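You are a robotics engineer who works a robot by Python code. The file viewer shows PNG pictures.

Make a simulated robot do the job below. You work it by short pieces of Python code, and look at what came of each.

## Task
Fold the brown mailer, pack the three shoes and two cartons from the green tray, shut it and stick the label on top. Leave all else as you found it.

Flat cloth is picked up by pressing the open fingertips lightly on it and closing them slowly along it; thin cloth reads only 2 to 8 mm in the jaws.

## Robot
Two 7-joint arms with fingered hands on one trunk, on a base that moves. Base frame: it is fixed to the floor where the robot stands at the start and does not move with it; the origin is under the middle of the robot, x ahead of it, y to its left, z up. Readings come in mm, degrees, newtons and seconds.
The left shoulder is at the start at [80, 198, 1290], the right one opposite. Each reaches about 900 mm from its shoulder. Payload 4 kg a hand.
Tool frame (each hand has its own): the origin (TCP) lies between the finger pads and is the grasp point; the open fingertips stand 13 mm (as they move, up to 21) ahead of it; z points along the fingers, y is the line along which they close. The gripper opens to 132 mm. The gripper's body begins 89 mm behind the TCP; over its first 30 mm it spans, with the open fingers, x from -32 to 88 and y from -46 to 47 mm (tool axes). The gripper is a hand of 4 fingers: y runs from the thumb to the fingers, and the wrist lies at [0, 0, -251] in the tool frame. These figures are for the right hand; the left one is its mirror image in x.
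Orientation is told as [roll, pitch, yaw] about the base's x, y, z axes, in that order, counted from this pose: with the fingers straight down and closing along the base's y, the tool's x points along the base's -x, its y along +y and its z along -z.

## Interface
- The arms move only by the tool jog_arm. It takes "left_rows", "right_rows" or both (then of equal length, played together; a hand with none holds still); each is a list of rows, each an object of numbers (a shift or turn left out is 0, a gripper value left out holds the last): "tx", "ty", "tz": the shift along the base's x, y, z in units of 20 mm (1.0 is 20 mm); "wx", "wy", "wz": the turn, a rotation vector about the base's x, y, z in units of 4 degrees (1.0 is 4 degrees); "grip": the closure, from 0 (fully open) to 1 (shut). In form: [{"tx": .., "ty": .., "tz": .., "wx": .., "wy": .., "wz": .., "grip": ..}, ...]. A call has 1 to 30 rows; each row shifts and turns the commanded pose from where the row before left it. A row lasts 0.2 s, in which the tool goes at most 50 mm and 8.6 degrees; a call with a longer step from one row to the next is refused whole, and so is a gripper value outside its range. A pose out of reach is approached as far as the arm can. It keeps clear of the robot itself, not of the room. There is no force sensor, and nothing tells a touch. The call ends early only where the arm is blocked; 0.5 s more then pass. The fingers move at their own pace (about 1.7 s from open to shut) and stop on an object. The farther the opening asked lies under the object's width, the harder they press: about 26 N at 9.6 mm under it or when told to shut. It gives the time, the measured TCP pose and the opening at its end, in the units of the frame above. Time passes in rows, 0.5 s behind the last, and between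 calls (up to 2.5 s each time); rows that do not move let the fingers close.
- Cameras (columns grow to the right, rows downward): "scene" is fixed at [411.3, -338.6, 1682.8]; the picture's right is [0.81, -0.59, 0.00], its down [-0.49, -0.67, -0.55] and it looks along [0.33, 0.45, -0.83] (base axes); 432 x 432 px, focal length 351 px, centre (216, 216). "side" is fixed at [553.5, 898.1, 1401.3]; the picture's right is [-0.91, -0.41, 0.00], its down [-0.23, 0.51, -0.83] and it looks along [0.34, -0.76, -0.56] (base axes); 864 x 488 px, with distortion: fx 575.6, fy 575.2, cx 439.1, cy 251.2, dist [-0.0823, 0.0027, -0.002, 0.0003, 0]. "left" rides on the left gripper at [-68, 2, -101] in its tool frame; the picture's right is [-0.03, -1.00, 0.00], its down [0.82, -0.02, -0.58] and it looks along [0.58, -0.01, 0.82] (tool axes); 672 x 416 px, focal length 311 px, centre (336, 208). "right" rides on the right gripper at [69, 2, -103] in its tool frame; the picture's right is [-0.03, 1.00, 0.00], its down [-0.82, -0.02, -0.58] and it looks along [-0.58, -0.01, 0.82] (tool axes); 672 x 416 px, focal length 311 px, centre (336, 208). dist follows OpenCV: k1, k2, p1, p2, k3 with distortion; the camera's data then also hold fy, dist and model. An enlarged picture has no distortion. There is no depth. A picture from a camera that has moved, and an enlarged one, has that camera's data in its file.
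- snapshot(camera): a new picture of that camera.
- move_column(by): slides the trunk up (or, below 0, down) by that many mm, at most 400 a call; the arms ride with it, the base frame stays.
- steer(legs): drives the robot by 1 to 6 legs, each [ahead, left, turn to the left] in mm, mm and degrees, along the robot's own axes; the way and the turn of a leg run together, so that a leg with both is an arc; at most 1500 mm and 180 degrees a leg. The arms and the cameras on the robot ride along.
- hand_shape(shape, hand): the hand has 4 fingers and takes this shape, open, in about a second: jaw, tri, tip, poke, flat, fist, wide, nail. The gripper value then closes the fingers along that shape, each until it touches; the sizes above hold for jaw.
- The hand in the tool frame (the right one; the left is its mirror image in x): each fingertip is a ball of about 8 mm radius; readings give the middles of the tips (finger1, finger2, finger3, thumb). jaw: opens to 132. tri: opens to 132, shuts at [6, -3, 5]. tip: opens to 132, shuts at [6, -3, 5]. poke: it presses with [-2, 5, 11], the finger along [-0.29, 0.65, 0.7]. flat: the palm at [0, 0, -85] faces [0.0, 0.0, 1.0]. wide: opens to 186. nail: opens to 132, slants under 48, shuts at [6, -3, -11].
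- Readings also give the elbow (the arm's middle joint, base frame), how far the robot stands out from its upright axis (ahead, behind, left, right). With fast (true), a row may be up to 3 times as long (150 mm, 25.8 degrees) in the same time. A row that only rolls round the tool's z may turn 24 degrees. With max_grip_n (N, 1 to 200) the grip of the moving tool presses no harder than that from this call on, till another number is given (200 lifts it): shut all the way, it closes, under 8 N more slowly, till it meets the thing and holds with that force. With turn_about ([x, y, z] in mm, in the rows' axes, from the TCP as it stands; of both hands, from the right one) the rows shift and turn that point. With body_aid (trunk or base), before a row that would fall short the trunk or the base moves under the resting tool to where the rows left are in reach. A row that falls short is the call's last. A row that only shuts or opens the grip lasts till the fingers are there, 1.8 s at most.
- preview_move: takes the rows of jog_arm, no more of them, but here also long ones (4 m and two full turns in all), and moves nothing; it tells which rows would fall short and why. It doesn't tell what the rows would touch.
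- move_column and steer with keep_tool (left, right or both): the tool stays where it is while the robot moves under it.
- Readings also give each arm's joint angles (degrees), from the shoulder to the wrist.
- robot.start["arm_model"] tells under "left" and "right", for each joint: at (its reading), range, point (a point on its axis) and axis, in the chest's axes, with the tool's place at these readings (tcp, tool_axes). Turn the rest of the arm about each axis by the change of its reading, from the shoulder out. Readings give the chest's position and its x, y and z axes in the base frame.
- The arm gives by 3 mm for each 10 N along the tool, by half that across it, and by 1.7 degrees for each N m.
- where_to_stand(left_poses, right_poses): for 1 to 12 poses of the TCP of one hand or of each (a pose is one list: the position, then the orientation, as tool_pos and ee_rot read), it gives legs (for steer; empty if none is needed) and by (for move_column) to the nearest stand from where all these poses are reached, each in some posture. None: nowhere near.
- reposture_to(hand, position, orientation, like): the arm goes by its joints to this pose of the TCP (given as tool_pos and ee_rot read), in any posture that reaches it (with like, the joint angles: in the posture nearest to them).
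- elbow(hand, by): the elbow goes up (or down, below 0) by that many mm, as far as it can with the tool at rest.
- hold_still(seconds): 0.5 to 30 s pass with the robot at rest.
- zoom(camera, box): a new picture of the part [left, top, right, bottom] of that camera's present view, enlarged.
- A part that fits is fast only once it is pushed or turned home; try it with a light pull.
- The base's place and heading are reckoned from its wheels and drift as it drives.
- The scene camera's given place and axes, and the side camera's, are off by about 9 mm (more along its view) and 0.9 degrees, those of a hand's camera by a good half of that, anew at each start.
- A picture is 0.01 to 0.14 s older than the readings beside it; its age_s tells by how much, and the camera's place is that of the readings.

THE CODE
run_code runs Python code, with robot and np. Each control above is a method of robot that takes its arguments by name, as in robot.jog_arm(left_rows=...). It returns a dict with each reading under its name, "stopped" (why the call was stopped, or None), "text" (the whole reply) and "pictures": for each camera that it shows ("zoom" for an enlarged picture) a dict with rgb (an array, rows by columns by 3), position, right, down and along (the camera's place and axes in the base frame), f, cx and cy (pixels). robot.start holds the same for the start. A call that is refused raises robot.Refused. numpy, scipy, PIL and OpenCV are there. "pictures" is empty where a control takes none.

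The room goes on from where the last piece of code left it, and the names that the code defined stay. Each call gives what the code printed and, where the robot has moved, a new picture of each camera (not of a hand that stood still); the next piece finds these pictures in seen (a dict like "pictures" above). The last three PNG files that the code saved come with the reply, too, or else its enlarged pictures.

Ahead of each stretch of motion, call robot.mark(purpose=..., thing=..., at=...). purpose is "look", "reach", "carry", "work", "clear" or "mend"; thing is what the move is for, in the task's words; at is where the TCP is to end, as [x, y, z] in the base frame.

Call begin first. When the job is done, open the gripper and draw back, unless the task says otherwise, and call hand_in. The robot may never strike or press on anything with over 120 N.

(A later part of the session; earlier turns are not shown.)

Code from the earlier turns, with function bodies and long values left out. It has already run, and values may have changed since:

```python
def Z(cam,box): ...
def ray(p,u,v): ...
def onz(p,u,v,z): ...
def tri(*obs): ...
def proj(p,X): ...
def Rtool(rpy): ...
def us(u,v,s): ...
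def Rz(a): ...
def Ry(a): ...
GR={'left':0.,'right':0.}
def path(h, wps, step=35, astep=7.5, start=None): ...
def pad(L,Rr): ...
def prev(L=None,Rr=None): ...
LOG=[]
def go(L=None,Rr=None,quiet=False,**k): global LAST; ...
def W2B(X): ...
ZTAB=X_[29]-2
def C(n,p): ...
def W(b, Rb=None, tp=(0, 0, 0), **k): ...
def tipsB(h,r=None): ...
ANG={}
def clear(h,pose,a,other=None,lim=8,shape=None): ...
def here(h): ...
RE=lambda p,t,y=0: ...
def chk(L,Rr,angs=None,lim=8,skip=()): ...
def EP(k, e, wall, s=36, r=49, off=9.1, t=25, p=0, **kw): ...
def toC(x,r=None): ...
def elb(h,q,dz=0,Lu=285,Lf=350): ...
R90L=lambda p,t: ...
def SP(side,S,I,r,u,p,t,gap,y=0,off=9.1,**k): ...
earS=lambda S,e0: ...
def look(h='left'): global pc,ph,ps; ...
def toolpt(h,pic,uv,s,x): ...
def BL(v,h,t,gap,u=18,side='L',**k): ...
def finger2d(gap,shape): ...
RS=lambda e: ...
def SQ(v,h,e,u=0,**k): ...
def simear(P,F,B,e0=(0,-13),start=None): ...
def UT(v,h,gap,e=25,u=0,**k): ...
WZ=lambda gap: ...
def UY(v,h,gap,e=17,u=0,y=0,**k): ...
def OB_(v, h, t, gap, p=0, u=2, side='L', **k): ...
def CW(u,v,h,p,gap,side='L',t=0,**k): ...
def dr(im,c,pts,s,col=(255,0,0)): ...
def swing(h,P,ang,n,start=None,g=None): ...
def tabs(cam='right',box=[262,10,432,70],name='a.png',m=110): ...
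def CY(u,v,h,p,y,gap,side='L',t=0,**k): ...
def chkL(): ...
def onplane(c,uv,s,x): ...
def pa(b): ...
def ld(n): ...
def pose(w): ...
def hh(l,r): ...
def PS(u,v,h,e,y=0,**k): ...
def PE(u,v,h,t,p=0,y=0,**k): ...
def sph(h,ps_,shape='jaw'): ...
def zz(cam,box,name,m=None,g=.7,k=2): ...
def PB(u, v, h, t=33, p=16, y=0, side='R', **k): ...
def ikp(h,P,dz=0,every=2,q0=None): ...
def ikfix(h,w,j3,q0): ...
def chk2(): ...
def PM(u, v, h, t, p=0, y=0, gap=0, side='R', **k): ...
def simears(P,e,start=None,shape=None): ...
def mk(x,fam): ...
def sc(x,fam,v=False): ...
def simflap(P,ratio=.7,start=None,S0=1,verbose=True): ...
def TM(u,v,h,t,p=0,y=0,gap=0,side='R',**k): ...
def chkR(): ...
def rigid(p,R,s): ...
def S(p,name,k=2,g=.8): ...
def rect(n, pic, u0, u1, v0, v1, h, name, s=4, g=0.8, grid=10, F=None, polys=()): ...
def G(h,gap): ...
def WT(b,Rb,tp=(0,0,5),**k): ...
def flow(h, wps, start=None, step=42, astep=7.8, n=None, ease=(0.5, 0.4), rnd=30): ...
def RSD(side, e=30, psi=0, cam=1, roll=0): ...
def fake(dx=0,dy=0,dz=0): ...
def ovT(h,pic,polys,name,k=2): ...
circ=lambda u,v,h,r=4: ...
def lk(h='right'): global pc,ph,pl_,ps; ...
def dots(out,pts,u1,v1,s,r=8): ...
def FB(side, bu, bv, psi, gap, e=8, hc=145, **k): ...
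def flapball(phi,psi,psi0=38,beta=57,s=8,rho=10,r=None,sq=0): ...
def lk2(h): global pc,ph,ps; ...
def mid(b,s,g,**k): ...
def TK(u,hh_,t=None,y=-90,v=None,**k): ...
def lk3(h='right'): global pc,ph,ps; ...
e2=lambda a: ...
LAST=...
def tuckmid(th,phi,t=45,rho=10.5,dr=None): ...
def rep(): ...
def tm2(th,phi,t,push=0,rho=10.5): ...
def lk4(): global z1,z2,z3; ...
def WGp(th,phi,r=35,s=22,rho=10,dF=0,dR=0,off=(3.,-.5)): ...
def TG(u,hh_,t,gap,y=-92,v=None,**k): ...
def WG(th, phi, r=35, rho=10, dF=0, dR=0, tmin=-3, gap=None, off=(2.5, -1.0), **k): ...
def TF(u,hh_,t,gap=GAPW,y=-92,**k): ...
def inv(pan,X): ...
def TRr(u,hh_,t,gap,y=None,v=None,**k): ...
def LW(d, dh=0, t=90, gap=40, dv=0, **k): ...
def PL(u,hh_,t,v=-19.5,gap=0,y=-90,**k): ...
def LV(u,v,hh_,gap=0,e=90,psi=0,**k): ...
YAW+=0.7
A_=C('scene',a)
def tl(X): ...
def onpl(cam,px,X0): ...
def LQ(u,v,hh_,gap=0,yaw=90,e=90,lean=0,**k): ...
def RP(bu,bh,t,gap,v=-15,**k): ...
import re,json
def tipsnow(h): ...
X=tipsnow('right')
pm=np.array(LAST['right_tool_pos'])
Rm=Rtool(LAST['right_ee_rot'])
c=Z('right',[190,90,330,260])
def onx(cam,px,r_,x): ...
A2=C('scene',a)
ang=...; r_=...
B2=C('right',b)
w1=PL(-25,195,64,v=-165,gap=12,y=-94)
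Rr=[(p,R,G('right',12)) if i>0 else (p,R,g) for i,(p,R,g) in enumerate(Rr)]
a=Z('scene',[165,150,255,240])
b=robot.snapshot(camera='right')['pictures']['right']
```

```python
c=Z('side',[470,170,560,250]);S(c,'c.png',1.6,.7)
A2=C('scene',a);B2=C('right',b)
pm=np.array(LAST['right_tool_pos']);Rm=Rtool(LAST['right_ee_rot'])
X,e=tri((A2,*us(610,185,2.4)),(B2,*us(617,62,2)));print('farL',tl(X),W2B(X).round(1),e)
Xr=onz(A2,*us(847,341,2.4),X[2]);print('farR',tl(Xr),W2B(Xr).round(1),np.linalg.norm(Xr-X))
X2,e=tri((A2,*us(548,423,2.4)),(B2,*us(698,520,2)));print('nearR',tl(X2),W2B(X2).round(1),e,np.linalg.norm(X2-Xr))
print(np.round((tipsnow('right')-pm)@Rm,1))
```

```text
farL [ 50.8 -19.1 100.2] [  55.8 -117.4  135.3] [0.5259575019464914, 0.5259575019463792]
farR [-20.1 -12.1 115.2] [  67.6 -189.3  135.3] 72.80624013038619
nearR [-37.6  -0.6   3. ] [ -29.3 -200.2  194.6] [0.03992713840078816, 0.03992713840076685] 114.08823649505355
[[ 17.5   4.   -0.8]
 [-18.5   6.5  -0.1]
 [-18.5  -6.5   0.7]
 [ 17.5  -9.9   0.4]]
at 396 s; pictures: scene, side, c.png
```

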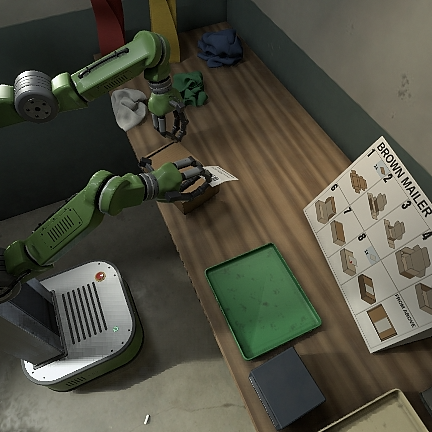

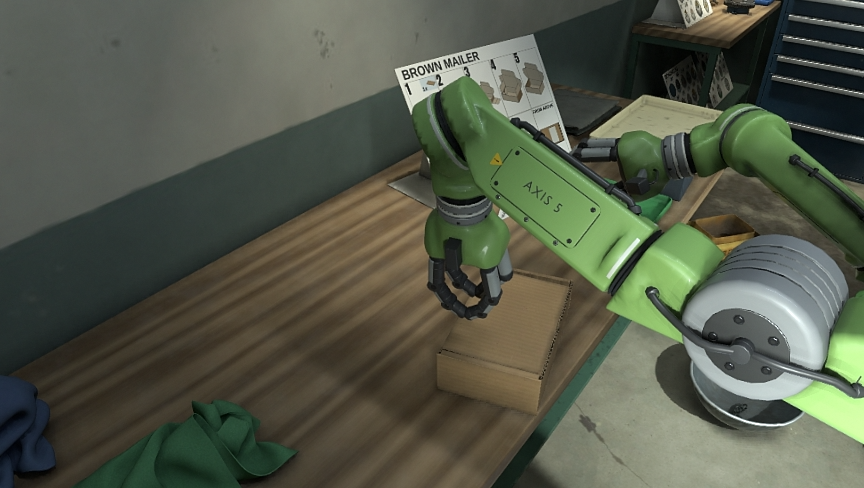

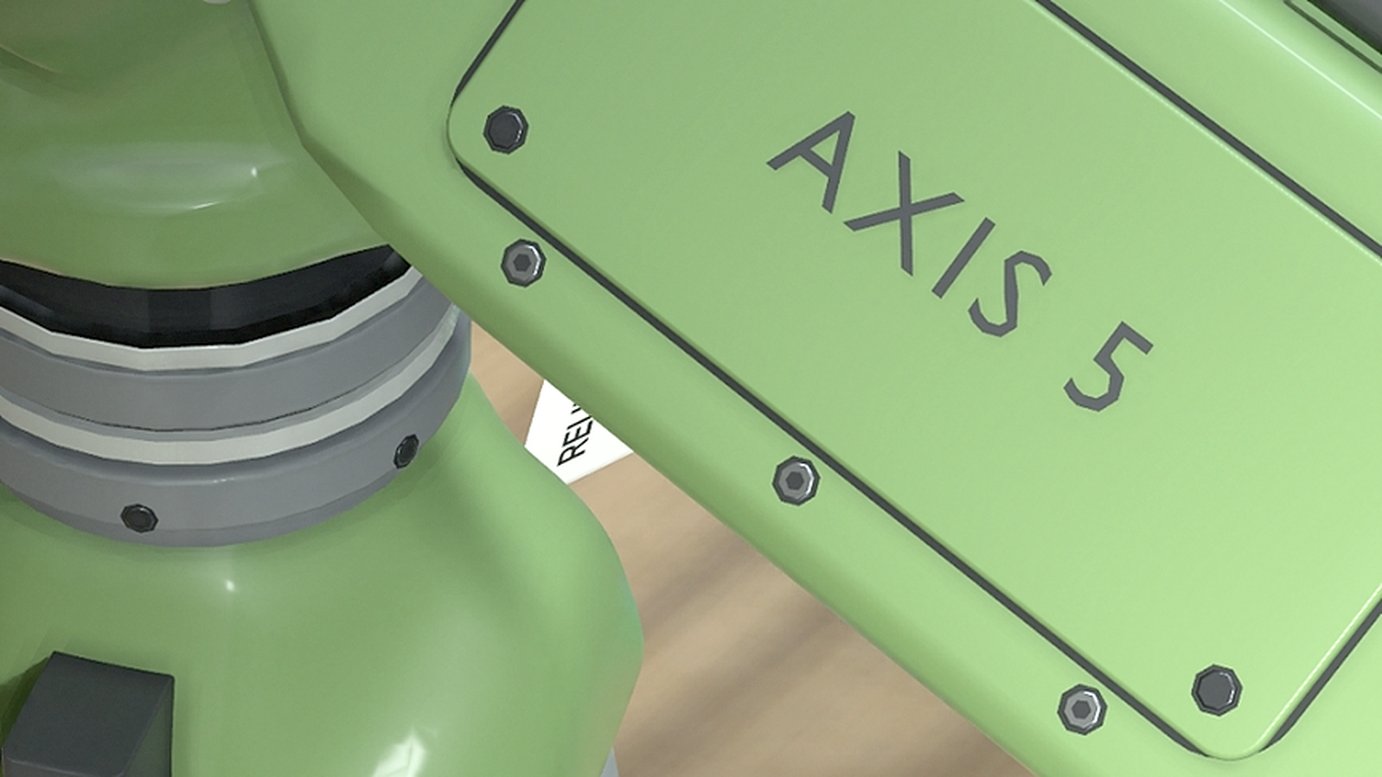

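```python
SK=9.5
def PS(u,hh_,t,v=2.,gap=12,tp=(17.7,-2.7,0.7),sk=None,**k):
    w=W((u,v,hh_),RE(0,t,-90),(0,0,0));R=w['R']@Ry(-(SK if sk is None else sk));return dict(p=w['p']-R@np.array(tp,float),R=R,g=G('right',gap),**k)
w=PS(-39,139,70);print(np.round(Rz(-YAW)@w['R']@[np.sin(np.radians(SK)),0,np.cos(np.radians(SK))],3))
wr=[PS(-30,172,67,v=-70,r=40),w]
Rr=flow('right',wr,step=32,ease=(.5,.3));print(len(Rr));r=prev(None,Rr+path('right',[PS(-44,94,55)],start=Rr[-1][:2]));chk(None,Rr,lim=8)
print([x[1] for x in ikp('right',Rr+path('right',[PS(-44,94,55)],start=Rr[-1][:2]))])
print([W2B(p+R@[-20,-15,113]).round().tolist() for p,R,g in Rr],min(hh(here('left'),r_)[0] for r_ in Rr))
l=LV(37,-19.5,75);w2=PS(-44,94,55);print(hh((l['p'],l['R'],1.),(w2['p'],w2['R'],w2['g'])),clear('right',(w2['p'],w2['R'],w2['g']),ANG,None,12))
```

```text
[ 0.9  0.  -0.3]
7
every row is in reach
right fingertips at the last pose, as now bent (base frame): [[696.0, 305.0, 919.0], [695.0, 270.0, 924.0], [688.0, 269.0, 913.0], [689.0, 305.0, 907.0]]
[[-3, -41, 59, 101, 26, -65, 9], [-16, -43, 56, 102, 6, -59, 23], [-30, -41, 51, 101, -16, -58, 44], [-40, -38, 47, 98, -28, -60, 57], [-41, -37, 49, 95, -21, -67, 56], [-40, -35, 52, 91, -13, -74, 53]]
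[[63.0, -176.0, 131.0], [63.0, -154.0, 126.0], [61.0, -130.0, 120.0], [60.0, -105.0, 111.0], [57.0, -80.0, 102.0], [56.0, -64.0, 96.0], [55.0, -54.0, 92.0]] 44.1
(np.float64(15.6), 'pip-o', 'ball+c') ['F:dip-c 10']
at 396 s; pictures: scene, side
```

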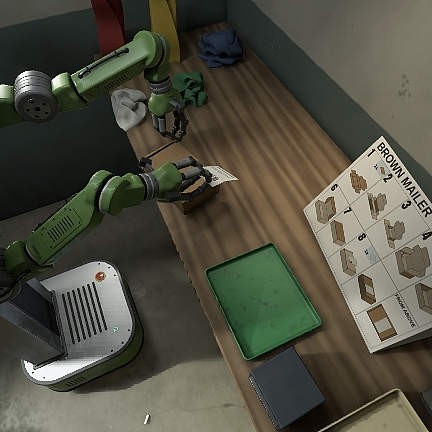

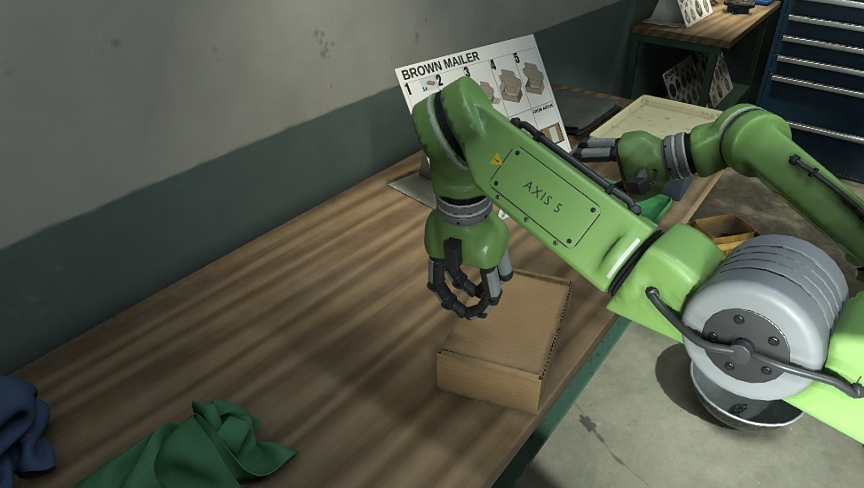

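```python
robot.mark(purpose='mend',thing='label',at=w['p'].round().tolist())
go(None,Rr)
print(tipsB('right'),LAST['right_fingertips'])
z1=Z('scene',[145,135,230,220]);S(z1,'a.png',2.5,.7)
z2=Z('side',[440,235,600,355]);S(z2,'b.png',1.6,.7)
z3=robot.snapshot(camera='left')['pictures']['left'];S(z3,'c.png',2,.7)
```

```text
left B [ 36.2  64.  129.4] err [-1.8  0.9  2.5] aerr 0.4 gap 0.0 q [-6, 1, 81, 27, 59, -131, 72]
right B [-41.8 -13.6 140.9] err [-0.4  1.7 -1.9] aerr 0.6 gap 9.6 q [-42, -38, 46, 98, -31, -60, 60]
t 397.7 chest z 1288.3
[[-32.6   4.2 147.4]
 [-37.9 -32.7 148.5]
 [-44.2 -32.5 134.3]
 [-39.7   5.3 128.2]] [[18.6, 9.2, 3.6], [-18.6, 8.5, 4.1], [-18.6, -7.0, 2.9], [19.7, -11.2, 3.2]]
at 398 s; pictures: scene, right, side, a.png, b.png, c.png
```

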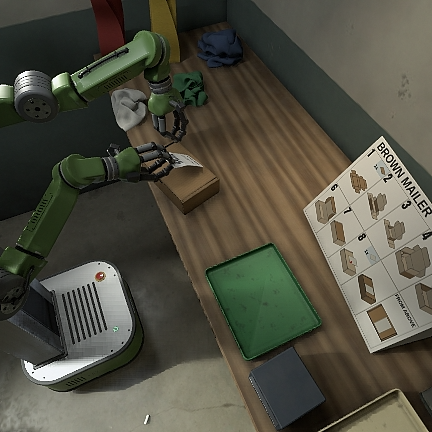

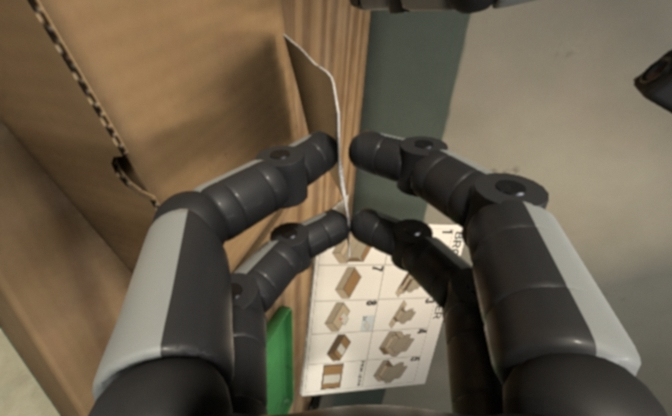

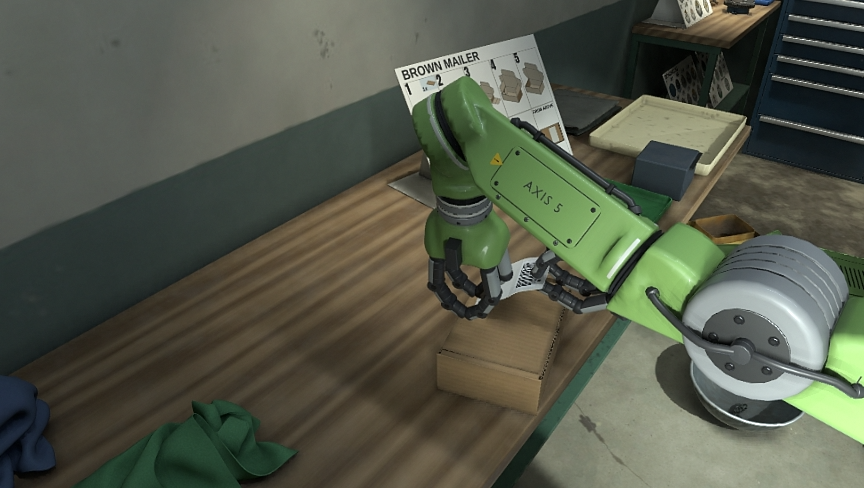

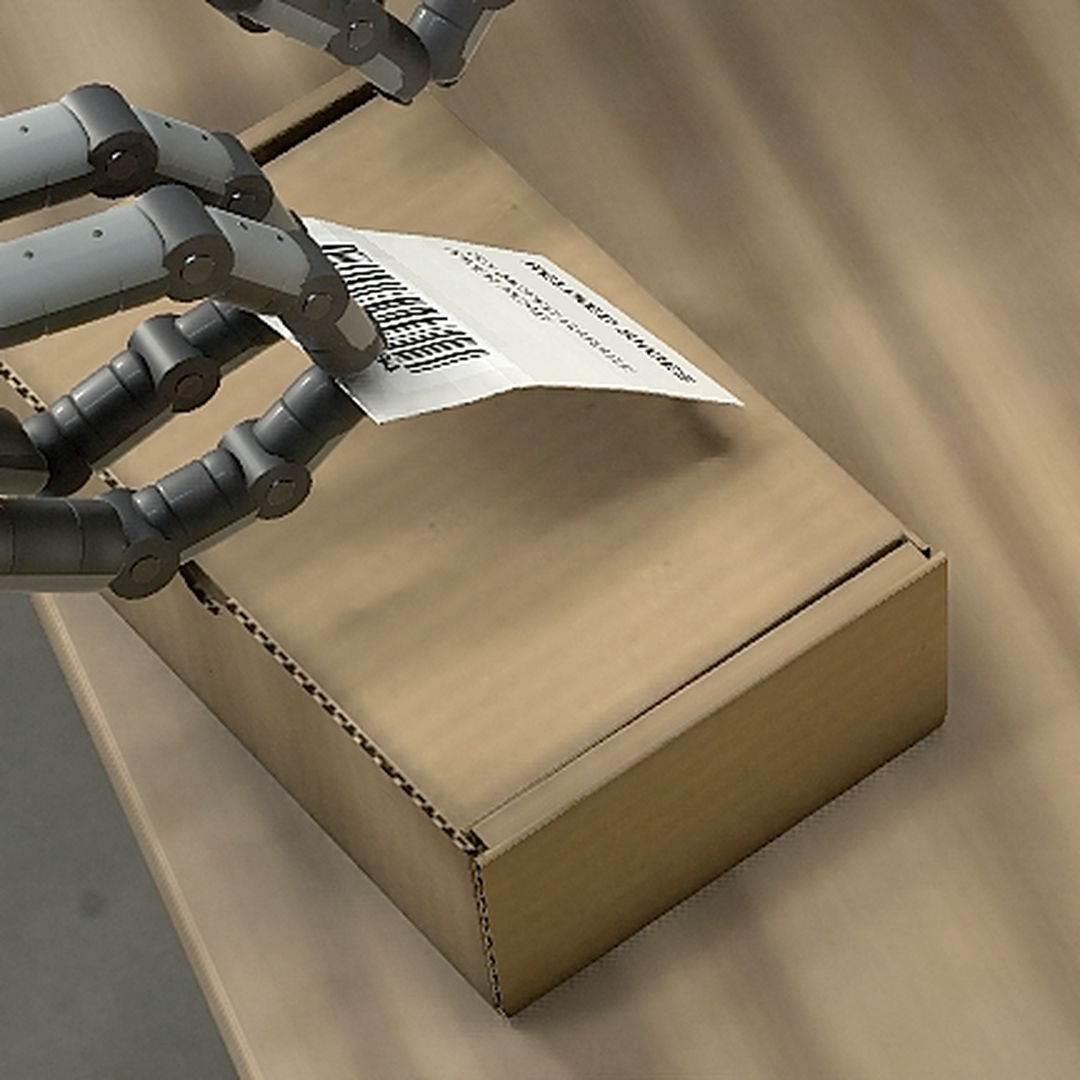

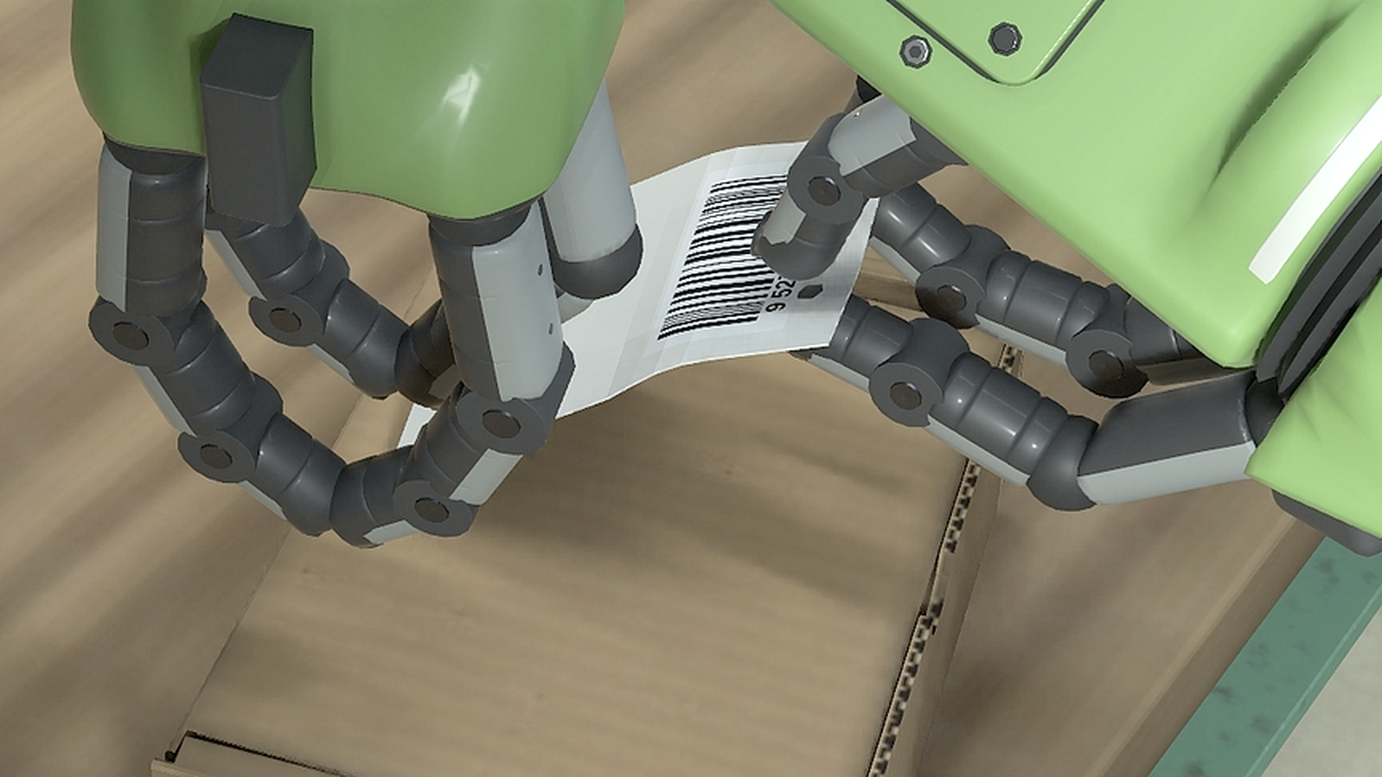

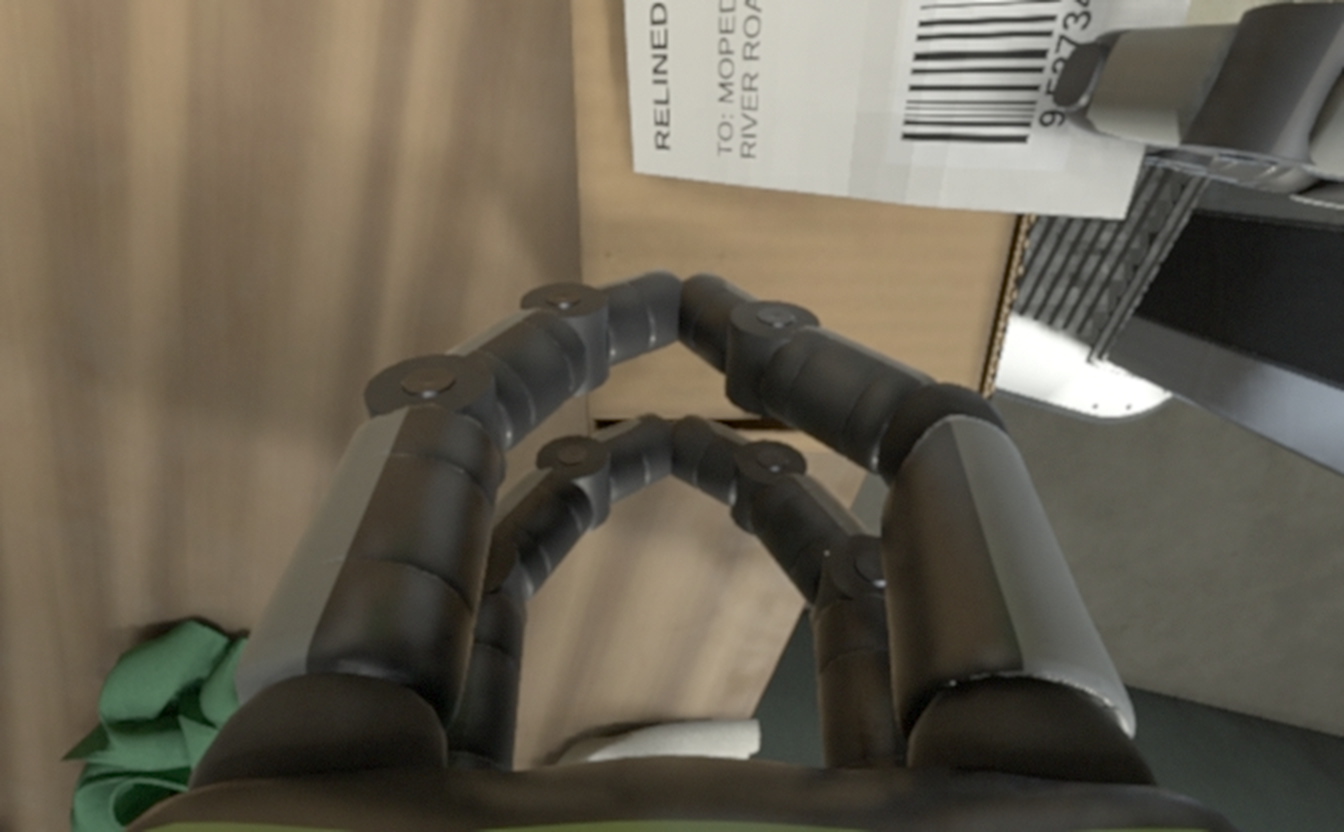

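```python
z4=robot.snapshot(camera='right')['pictures']['right']
A_=C('scene',z1);B_=C('side',z2);Lc=C('left',z3);Rc=C('right',z4)
X,e=tri((A_,*us(541,256,2.5)),(Lc,*us(635,172,2)));print('farL (scene+left)',W2B(X).round(1),np.round(e,1))
X,e=tri((A_,*us(541,256,2.5)),(Rc,284,34));print('farL (scene+right)',W2B(X).round(1),np.round(e,1))
# far-left corner on the side camera's left edge line and far edge line
for hh_ in(72,75,78,81,84):
    Xl=onz(A_,*us(541,256,2.5),ZTAB+hh_);Xr=onz(A_,*us(744,406,2.5),ZTAB+hh_)
    print(hh_,W2B(Xl).round(1),W2B(Xr).round(1),np.linalg.norm(Xl-Xr).round(1),((proj(B_,np.array([Xl,Xl+(Xr-Xl)*.2,Xl+(Xr-Xl)*.4]))+.5)*1.6).round().tolist())
X,e=tri((B_,*us(828,346,1.6)),(Lc,*us(1124,218,2)));print('nearL',W2B(X).round(1),np.round(e,1))
print('thumb spot',W2B(onz(B_,*us(810,292,1.6),ZTAB+134)).round(1))
print('back edge',W2B(onz(A_,*us(800,445,2.5),ZTAB+65.3)).round(1),W2B(onz(A_,*us(500,155,2.5),ZTAB+65.3)).round(1))
d=Z('side',[520,272,548,292]);S(d,'a.png',1.5,.8)
```

```text
farL (scene+left) [46.4 18.4 75.4] [0.9 0.9]
farL (scene+right) [48.3 19.8 72.9] [0.2 0.2]
72 [48.9 20.8 72. ] [ 56.6 -48.3  72. ] 69.5 [[382.0, 489.0], [396.0, 449.0], [409.0, 410.0]]
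75 [47.4 18.4 75. ] [ 55.  -50.5  75. ] 69.3 [[393.0, 473.0], [406.0, 433.0], [419.0, 395.0]]
78 [45.9 15.9 78. ] [ 53.5 -52.6  78. ] 69.0 [[404.0, 457.0], [417.0, 417.0], [430.0, 379.0]]
81 [44.4 13.5 81. ] [ 52.  -54.8  81. ] 68.7 [[415.0, 441.0], [428.0, 402.0], [440.0, 364.0]]
84 [42.9 11.1 84. ] [ 50.4 -57.   84. ] 68.5 [[425.0, 425.0], [438.0, 386.0], [451.0, 349.0]]
nearL [-43.3  23.3 138.6] [1.8 1.8]
thumb spot [-33.9   3.  134. ]
back edge [ 62.6 -61.5  65.3] [64.9 59.8 65.3]
at 398 s; pictures: a.png
```

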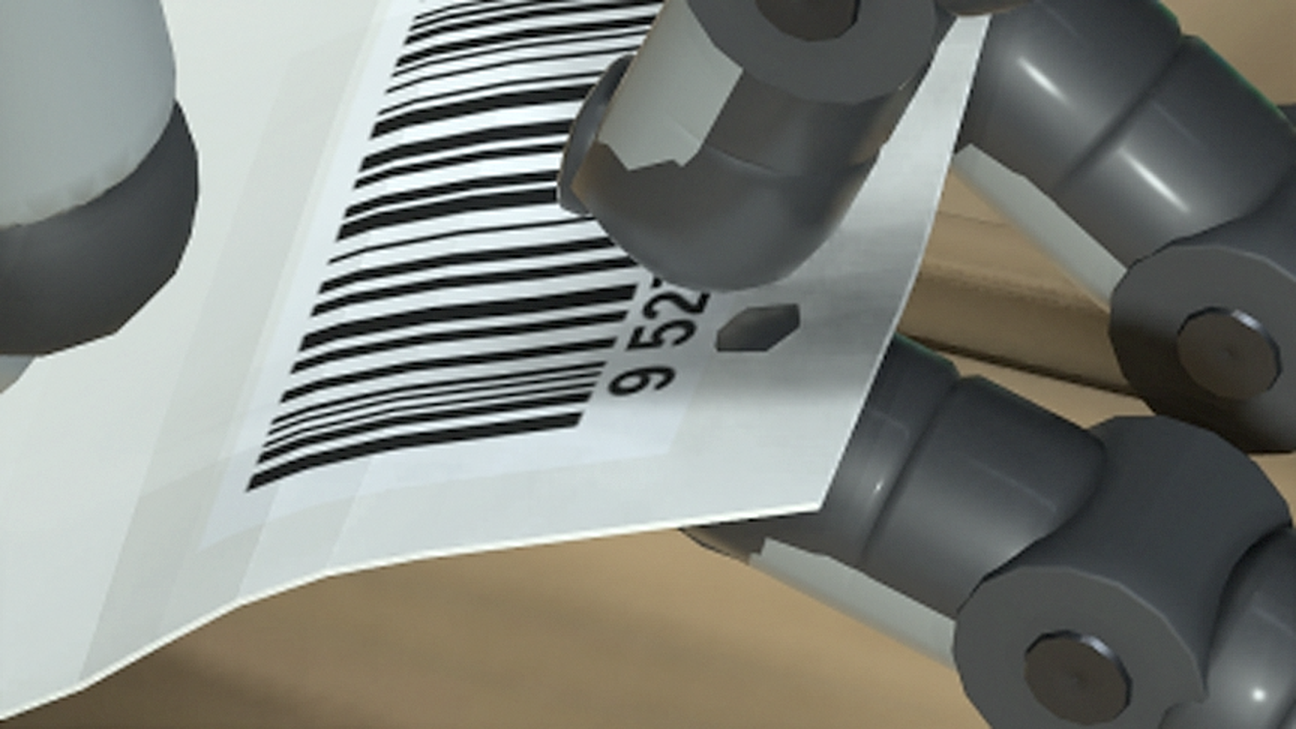

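```python
SP=(19.7,-4.7,3.2)
def PT(u,hh_,t,v=0.,gap=12,dy=0,**k): return PS(u,hh_,t,v,gap,tp=(SP[0],SP[1]-(gap-12)/2+dy,SP[2]),**k)
ws=[PT(-32,134,70,v=1.5,n=1),PT(-30.5,127,70,n=1),PT(-35.5,118,68,n=1),PT(-40.5,107.5,65,n=1),PT(-43.5,99,60,n=1),PT(-44.4,94,56,n=1),PT(-44.4,92.5,55,n=1)]
Rr=path('right',ws)
L=[here('left')]*3+flow('left',[LV(39,5,118,0,86,r=20),LV(39,-19.5,98,0,90)],n=6)
print([hh(l,r)[0] for l,r in zip(*pad(L,Rr))]);chk(L,Rr,lim=4)
robot.mark(purpose='mend',thing='label',at=ws[-1]['p'].round().tolist())
go(L,Rr)
print(tipsB('right'),tipsB('left'))
z1=Z('scene',[150,140,230,220]);S(z1,'a.png',2.5,.7)
z2=Z('side',[450,240,610,360]);S(z2,'b.png',1.6,.7)
z4=robot.snapshot(camera='right')['pictures']['right'];S(z4,'c.png',2,.7)
```

```text
[np.float64(43.5), np.float64(45.0), np.float64(49.1), np.float64(44.9), np.float64(38.5), np.float64(34.7), np.float64(33.4), np.float64(28.7), np.float64(26.0)]
left B [ 35.5 -19.2 105.9] err [-3.5  0.2  2.9] aerr 0.4 gap 0.0 q [-20, 22, 62, 18, 46, -128, 80]
right B [-46.  -17.8 100.6] err [0.9 1.2 0.5] aerr 0.4 gap 8.9 q [-39, -36, 52, 93, -12, -74, 53]
t 399.9 chest z 1287.4
[[-33.1  -0.6 104.5]
 [-37.6 -36.7 109.2]
 [-50.5 -37.   93.2]
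 [-46.9  -0.2  85.6]] [[ 38.7 -37.2 100.3]
 [ 39.3  -1.1 101.5]
 [ 30.4  -1.3 101.7]
 [ 30.1 -37.7 101.9]]
at 400 s; pictures: scene, right, left, side, a.png, b.png, c.png
```

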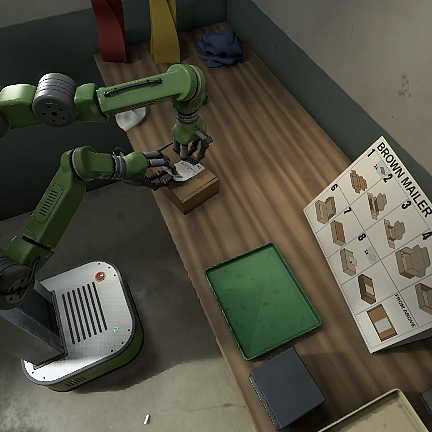

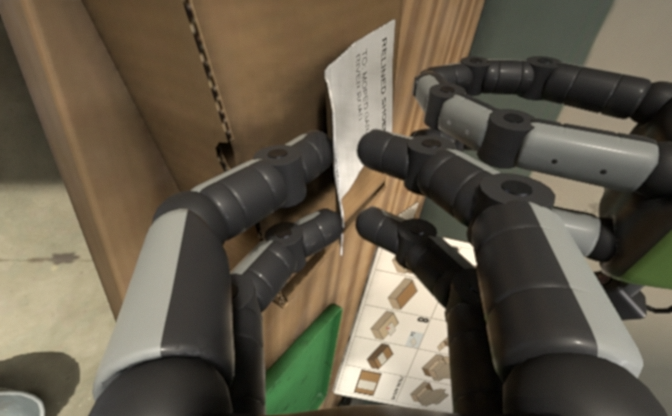

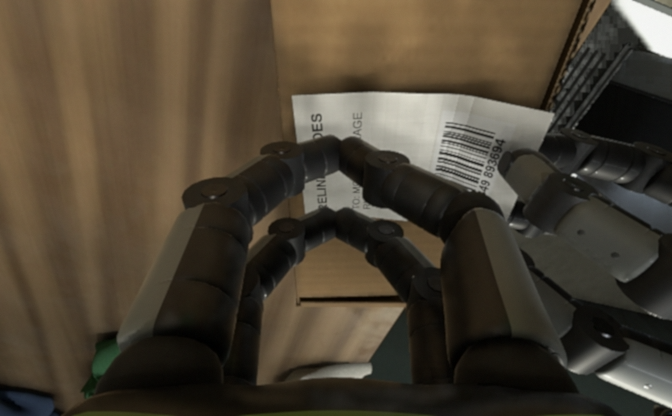

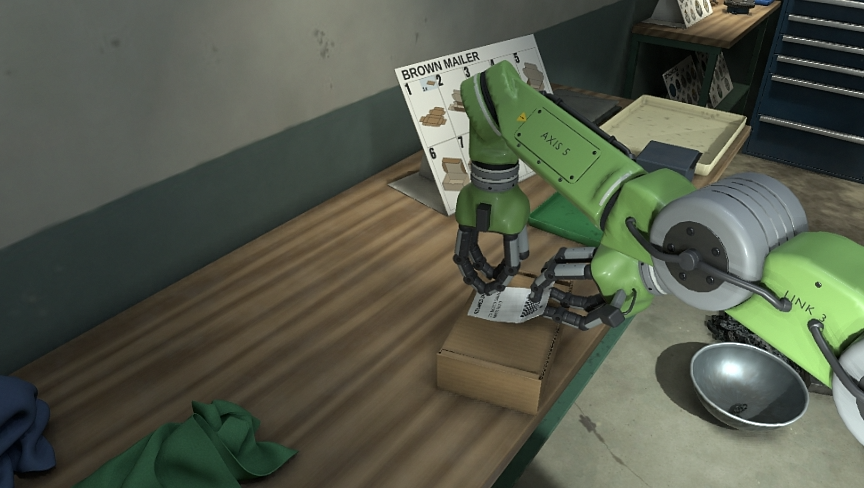

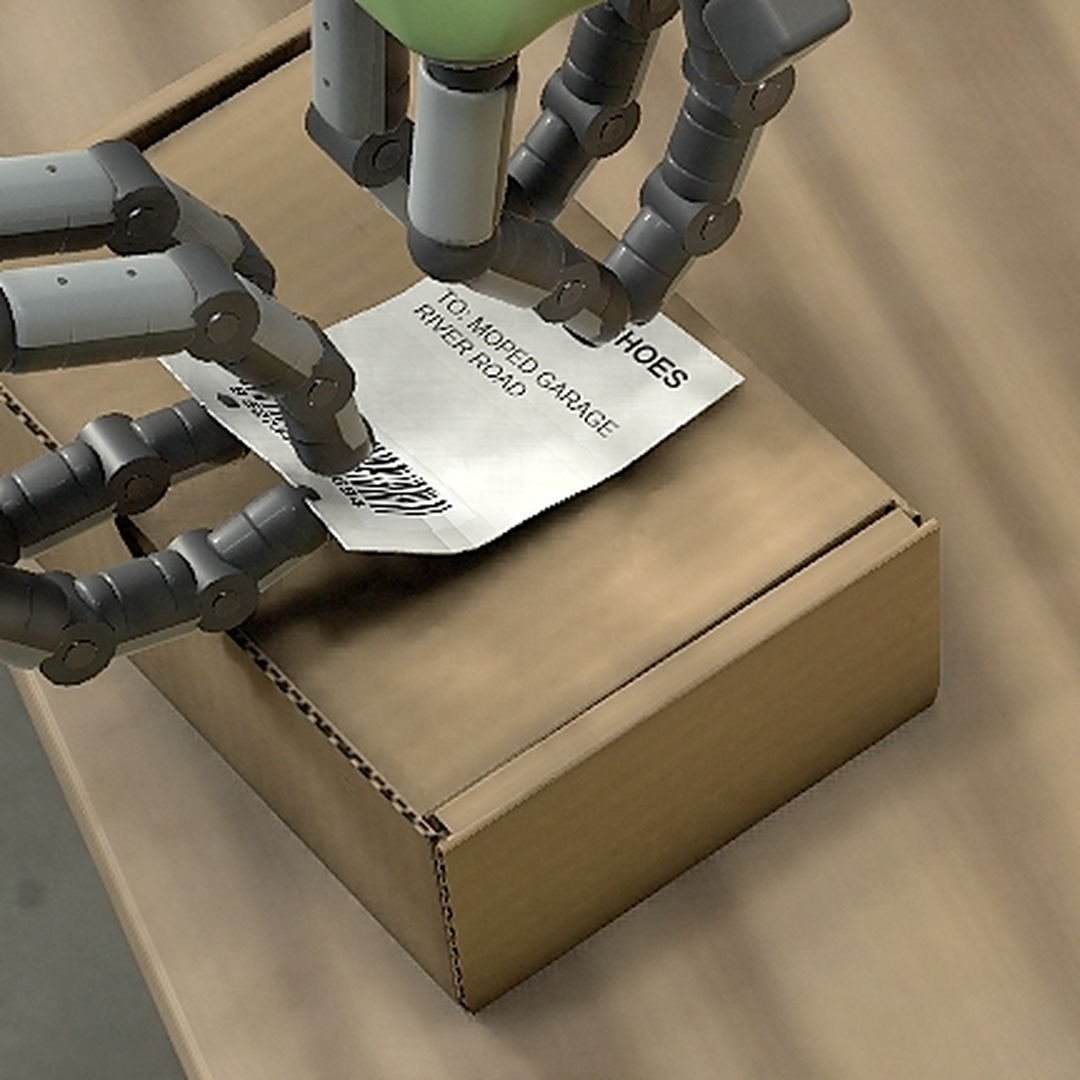

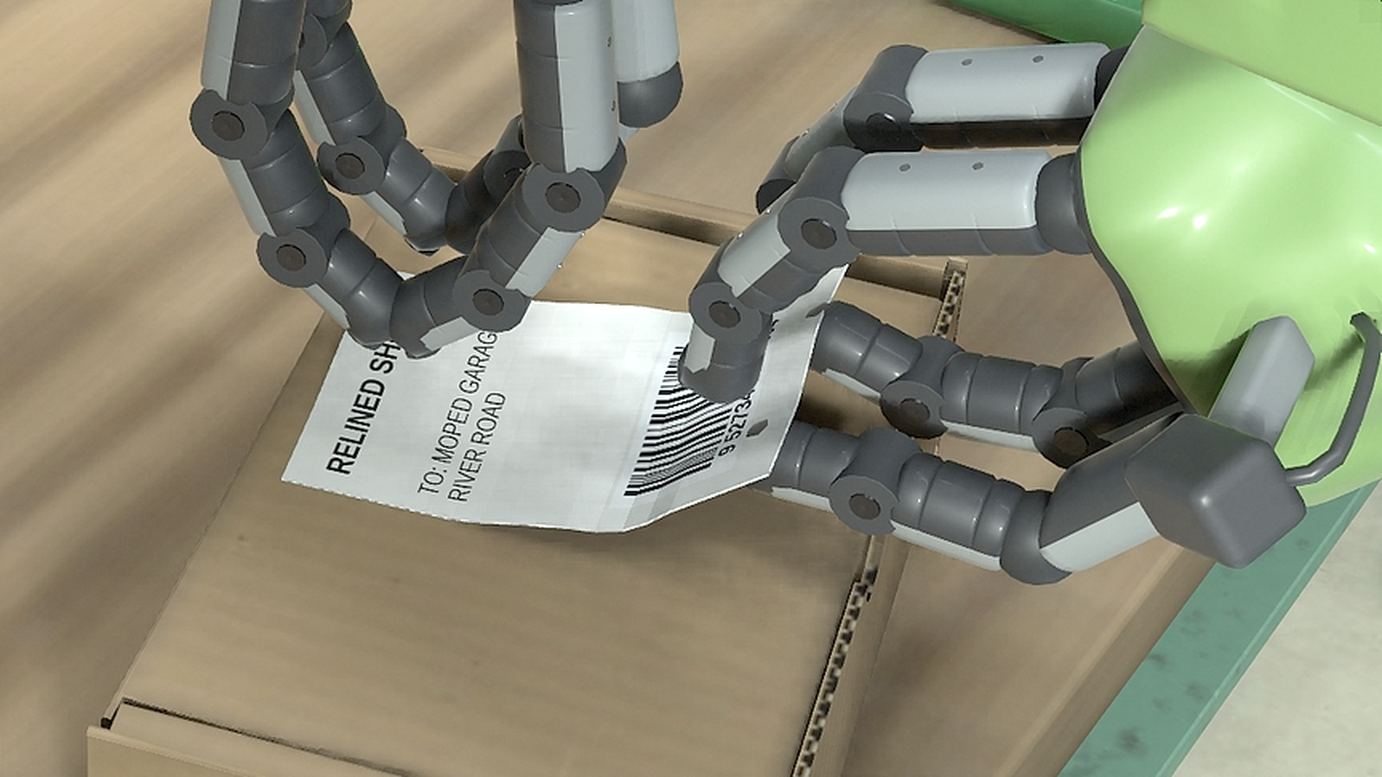

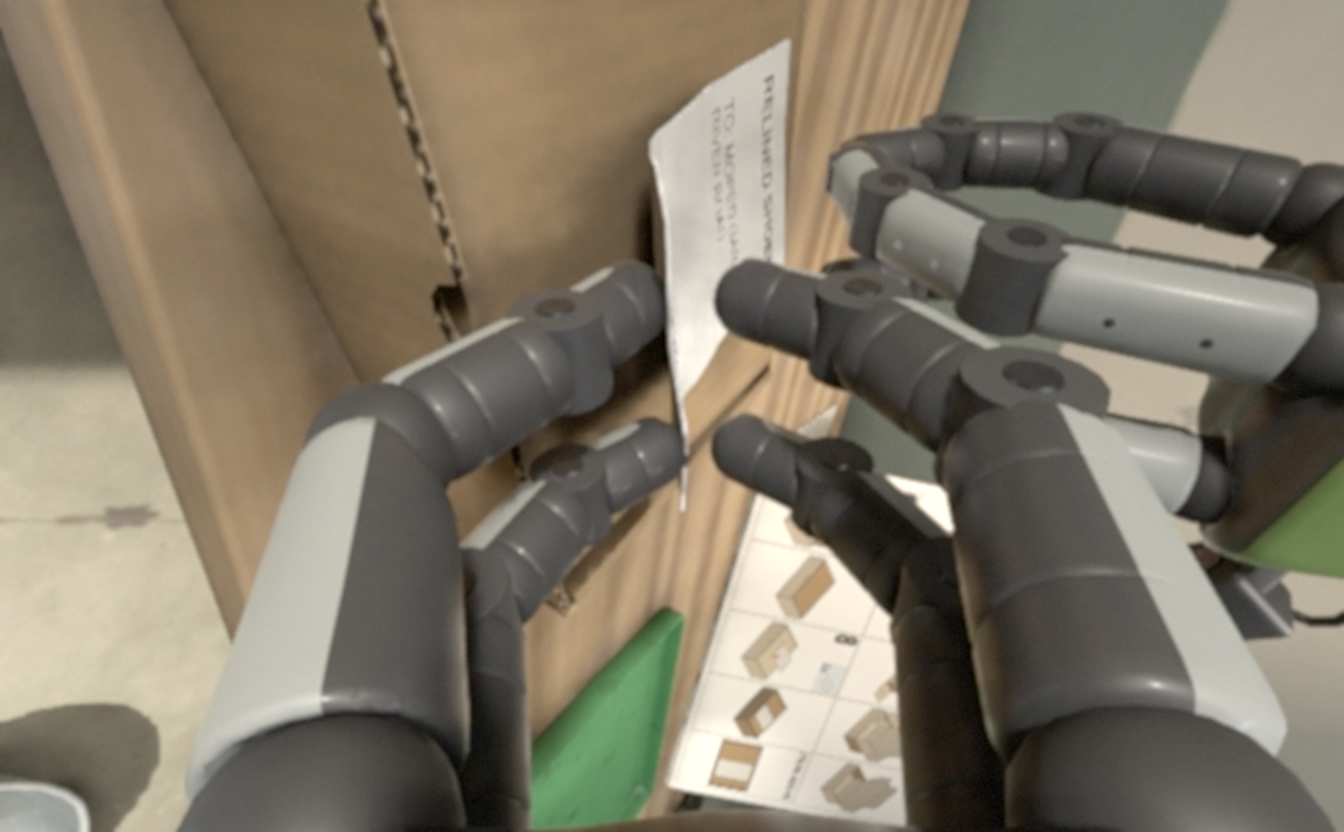

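```python
A_=C('scene',z1);B_=C('side',z2);Rc=C('right',z4)
X,e=tri((B_,*us(281,480,1.6)),(Rc,*us(790,40,2)));print('farL tri',W2B(X).round(1),e)
print('farL',W2B(onz(B_,*us(281,480,1.6),ZTAB+65.5)).round(1))
for hh_ in(65.5,68,71):print('farR',W2B(onz(A_,*us(745,378,2.5),ZTAB+hh_)).round(1))
for k,(a_,b_) in {'spotThumb':((228,402),(757,428)),'nearR':((345,549),(846,266)),'notch':((308,492),(816,311)),'kinkR':((470,552),(640,304))}.items():
    X,e=tri((A_,*us(*a_,2.5)),(B_,*us(*b_,1.6)));print(k,W2B(X).round(1),np.round(e,1))
X,e=tri((B_,*us(623,532,1.6)),(Rc,*us(652,145,2)));print('kinkL',W2B(X).round(1),e)
print('nearL',W2B(onz(B_,*us(770,474,1.6),ZTAB+95)).round(1))
print('back',W2B(onz(A_,*us(800,410,2.5),ZTAB+65.3)).round(1),W2B(onz(B_,*us(243,487,1.6),ZTAB+65.3)).round(1))
d=Z('scene',[160,165,185,190]);S(d,'a.png',2,.7)
d=Z('side',[525,275,565,320]);S(d,'b.png',1.6,.7)
```

```text
farL tri [57.  20.3 63.6] [0.9914074652004271, 0.9914074652003935]
farL [55.9 23.9 65.5]
farR [ 61.1 -50.1  65.5]
farR [ 59.8 -51.9  68. ]
farR [ 58.2 -54.   71. ]
spotThumb [-40.3  -0.3  89.4] [0.3 0.3]
nearR [-47.2 -54.2  95.6] [0.5 0.5]
notch [-44.2 -36.4  95.4] [0.3 0.3]
kinkR [ -9.7 -53.1  71.1] [7.6 7.6]
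kinkL [-17.1  16.3  68.7] [0.9769190543276938, 0.9769190543276136]
nearL [-46.7  19.9  95. ]
back [ 64.6 -65.1  65.3] [62.8 28.8 65.3]
at 400 s; pictures: a.png, b.png
```

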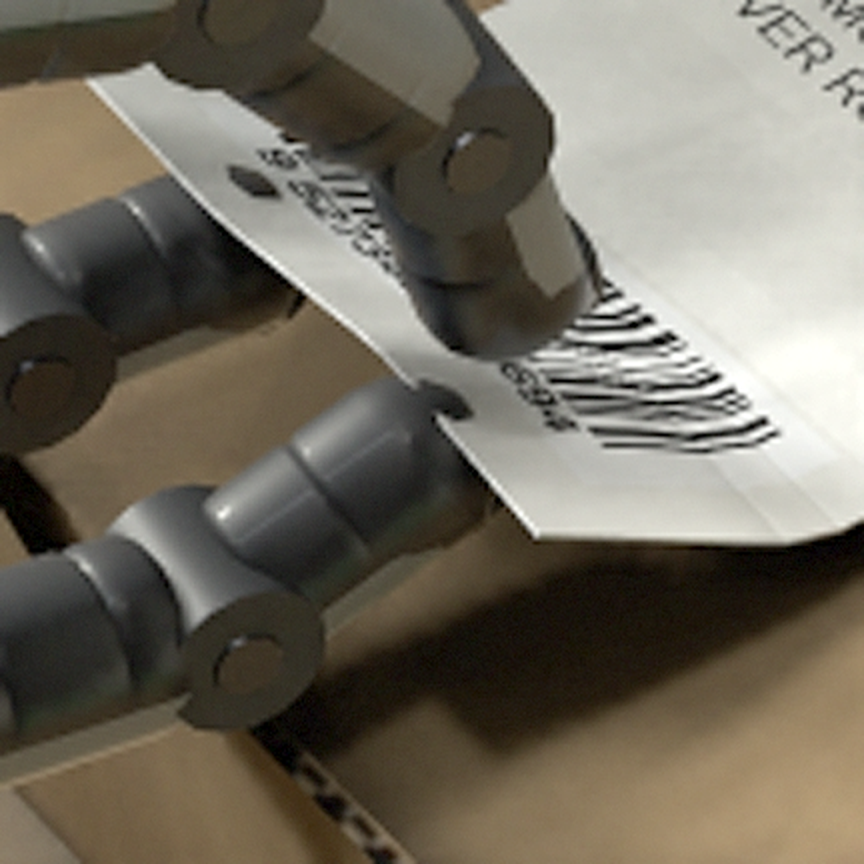

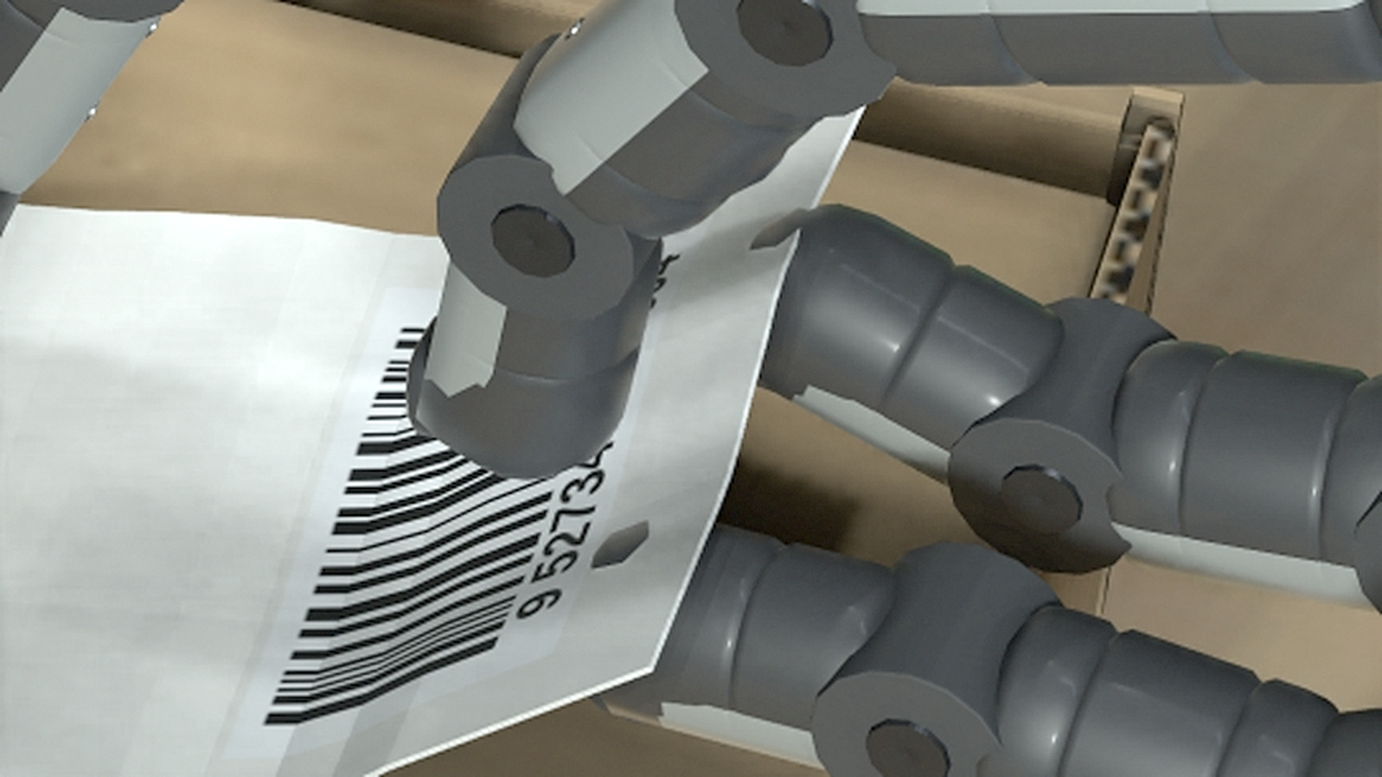

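```python
ws=[LV(39.5,-16.5,86,n=1),LV(39.5,-16.5,77,n=1),LV(39.5,-16.5,72,n=1),LV(39.5,-16.5,68.5,n=1),LV(39.5,-16.5,66,n=1)]
robot.mark(purpose='work',thing='label',at=ws[-1]['p'].round().tolist())
go(path('left',ws),None)
print(tipsB('left'),LAST['left_fingertips']);print(tipsB('right'),LAST['right_fingertips'])
def lk5():
    global z1,z2,z4
    z1=Z('scene',[150,140,230,220]);S(z1,'a.png',2.5,.7)
    z2=Z('side',[450,240,610,360]);S(z2,'b.png',1.6,.7)
    z4=Z('right',[190,0,490,280]);S(z4,'c.png',2,.7)
lk5()
```

```text
left B [ 38.5 -17.2  80.3] err [-0.9 -0.7  9.3] aerr 0.3 gap 0.0 q [-20, 22, 58, 20, 43, -123, 77]
right B [-47.8 -17.8  99.6] err [-0.9  1.1 -0.5] aerr 0.5 gap 9.9 q [-39, -36, 52, 93, -12, -74, 52]
t 401.1 chest z 1287.0
[[ 41.7 -35.3  74.8]
 [ 42.3   0.8  75.9]
 [ 33.4   0.6  75.9]
 [ 33.1 -35.8  76.3]] [[-18.1, 3.2, 5.5], [18.0, 3.7, 4.4], [17.8, -5.2, 4.3], [-18.6, -5.4, 3.9]]
[[-34.9  -0.6 103.5]
 [-39.5 -36.7 108.2]
 [-52.1 -36.1  90.6]
 [-49.6  -1.2  84.3]] [[18.3, 10.5, 5.5], [-18.4, 11.9, 4.9], [-17.9, -9.8, 4.5], [17.5, -13.6, 4.5]]
at 401 s; pictures: scene, left, side, a.png, b.png, c.png
```

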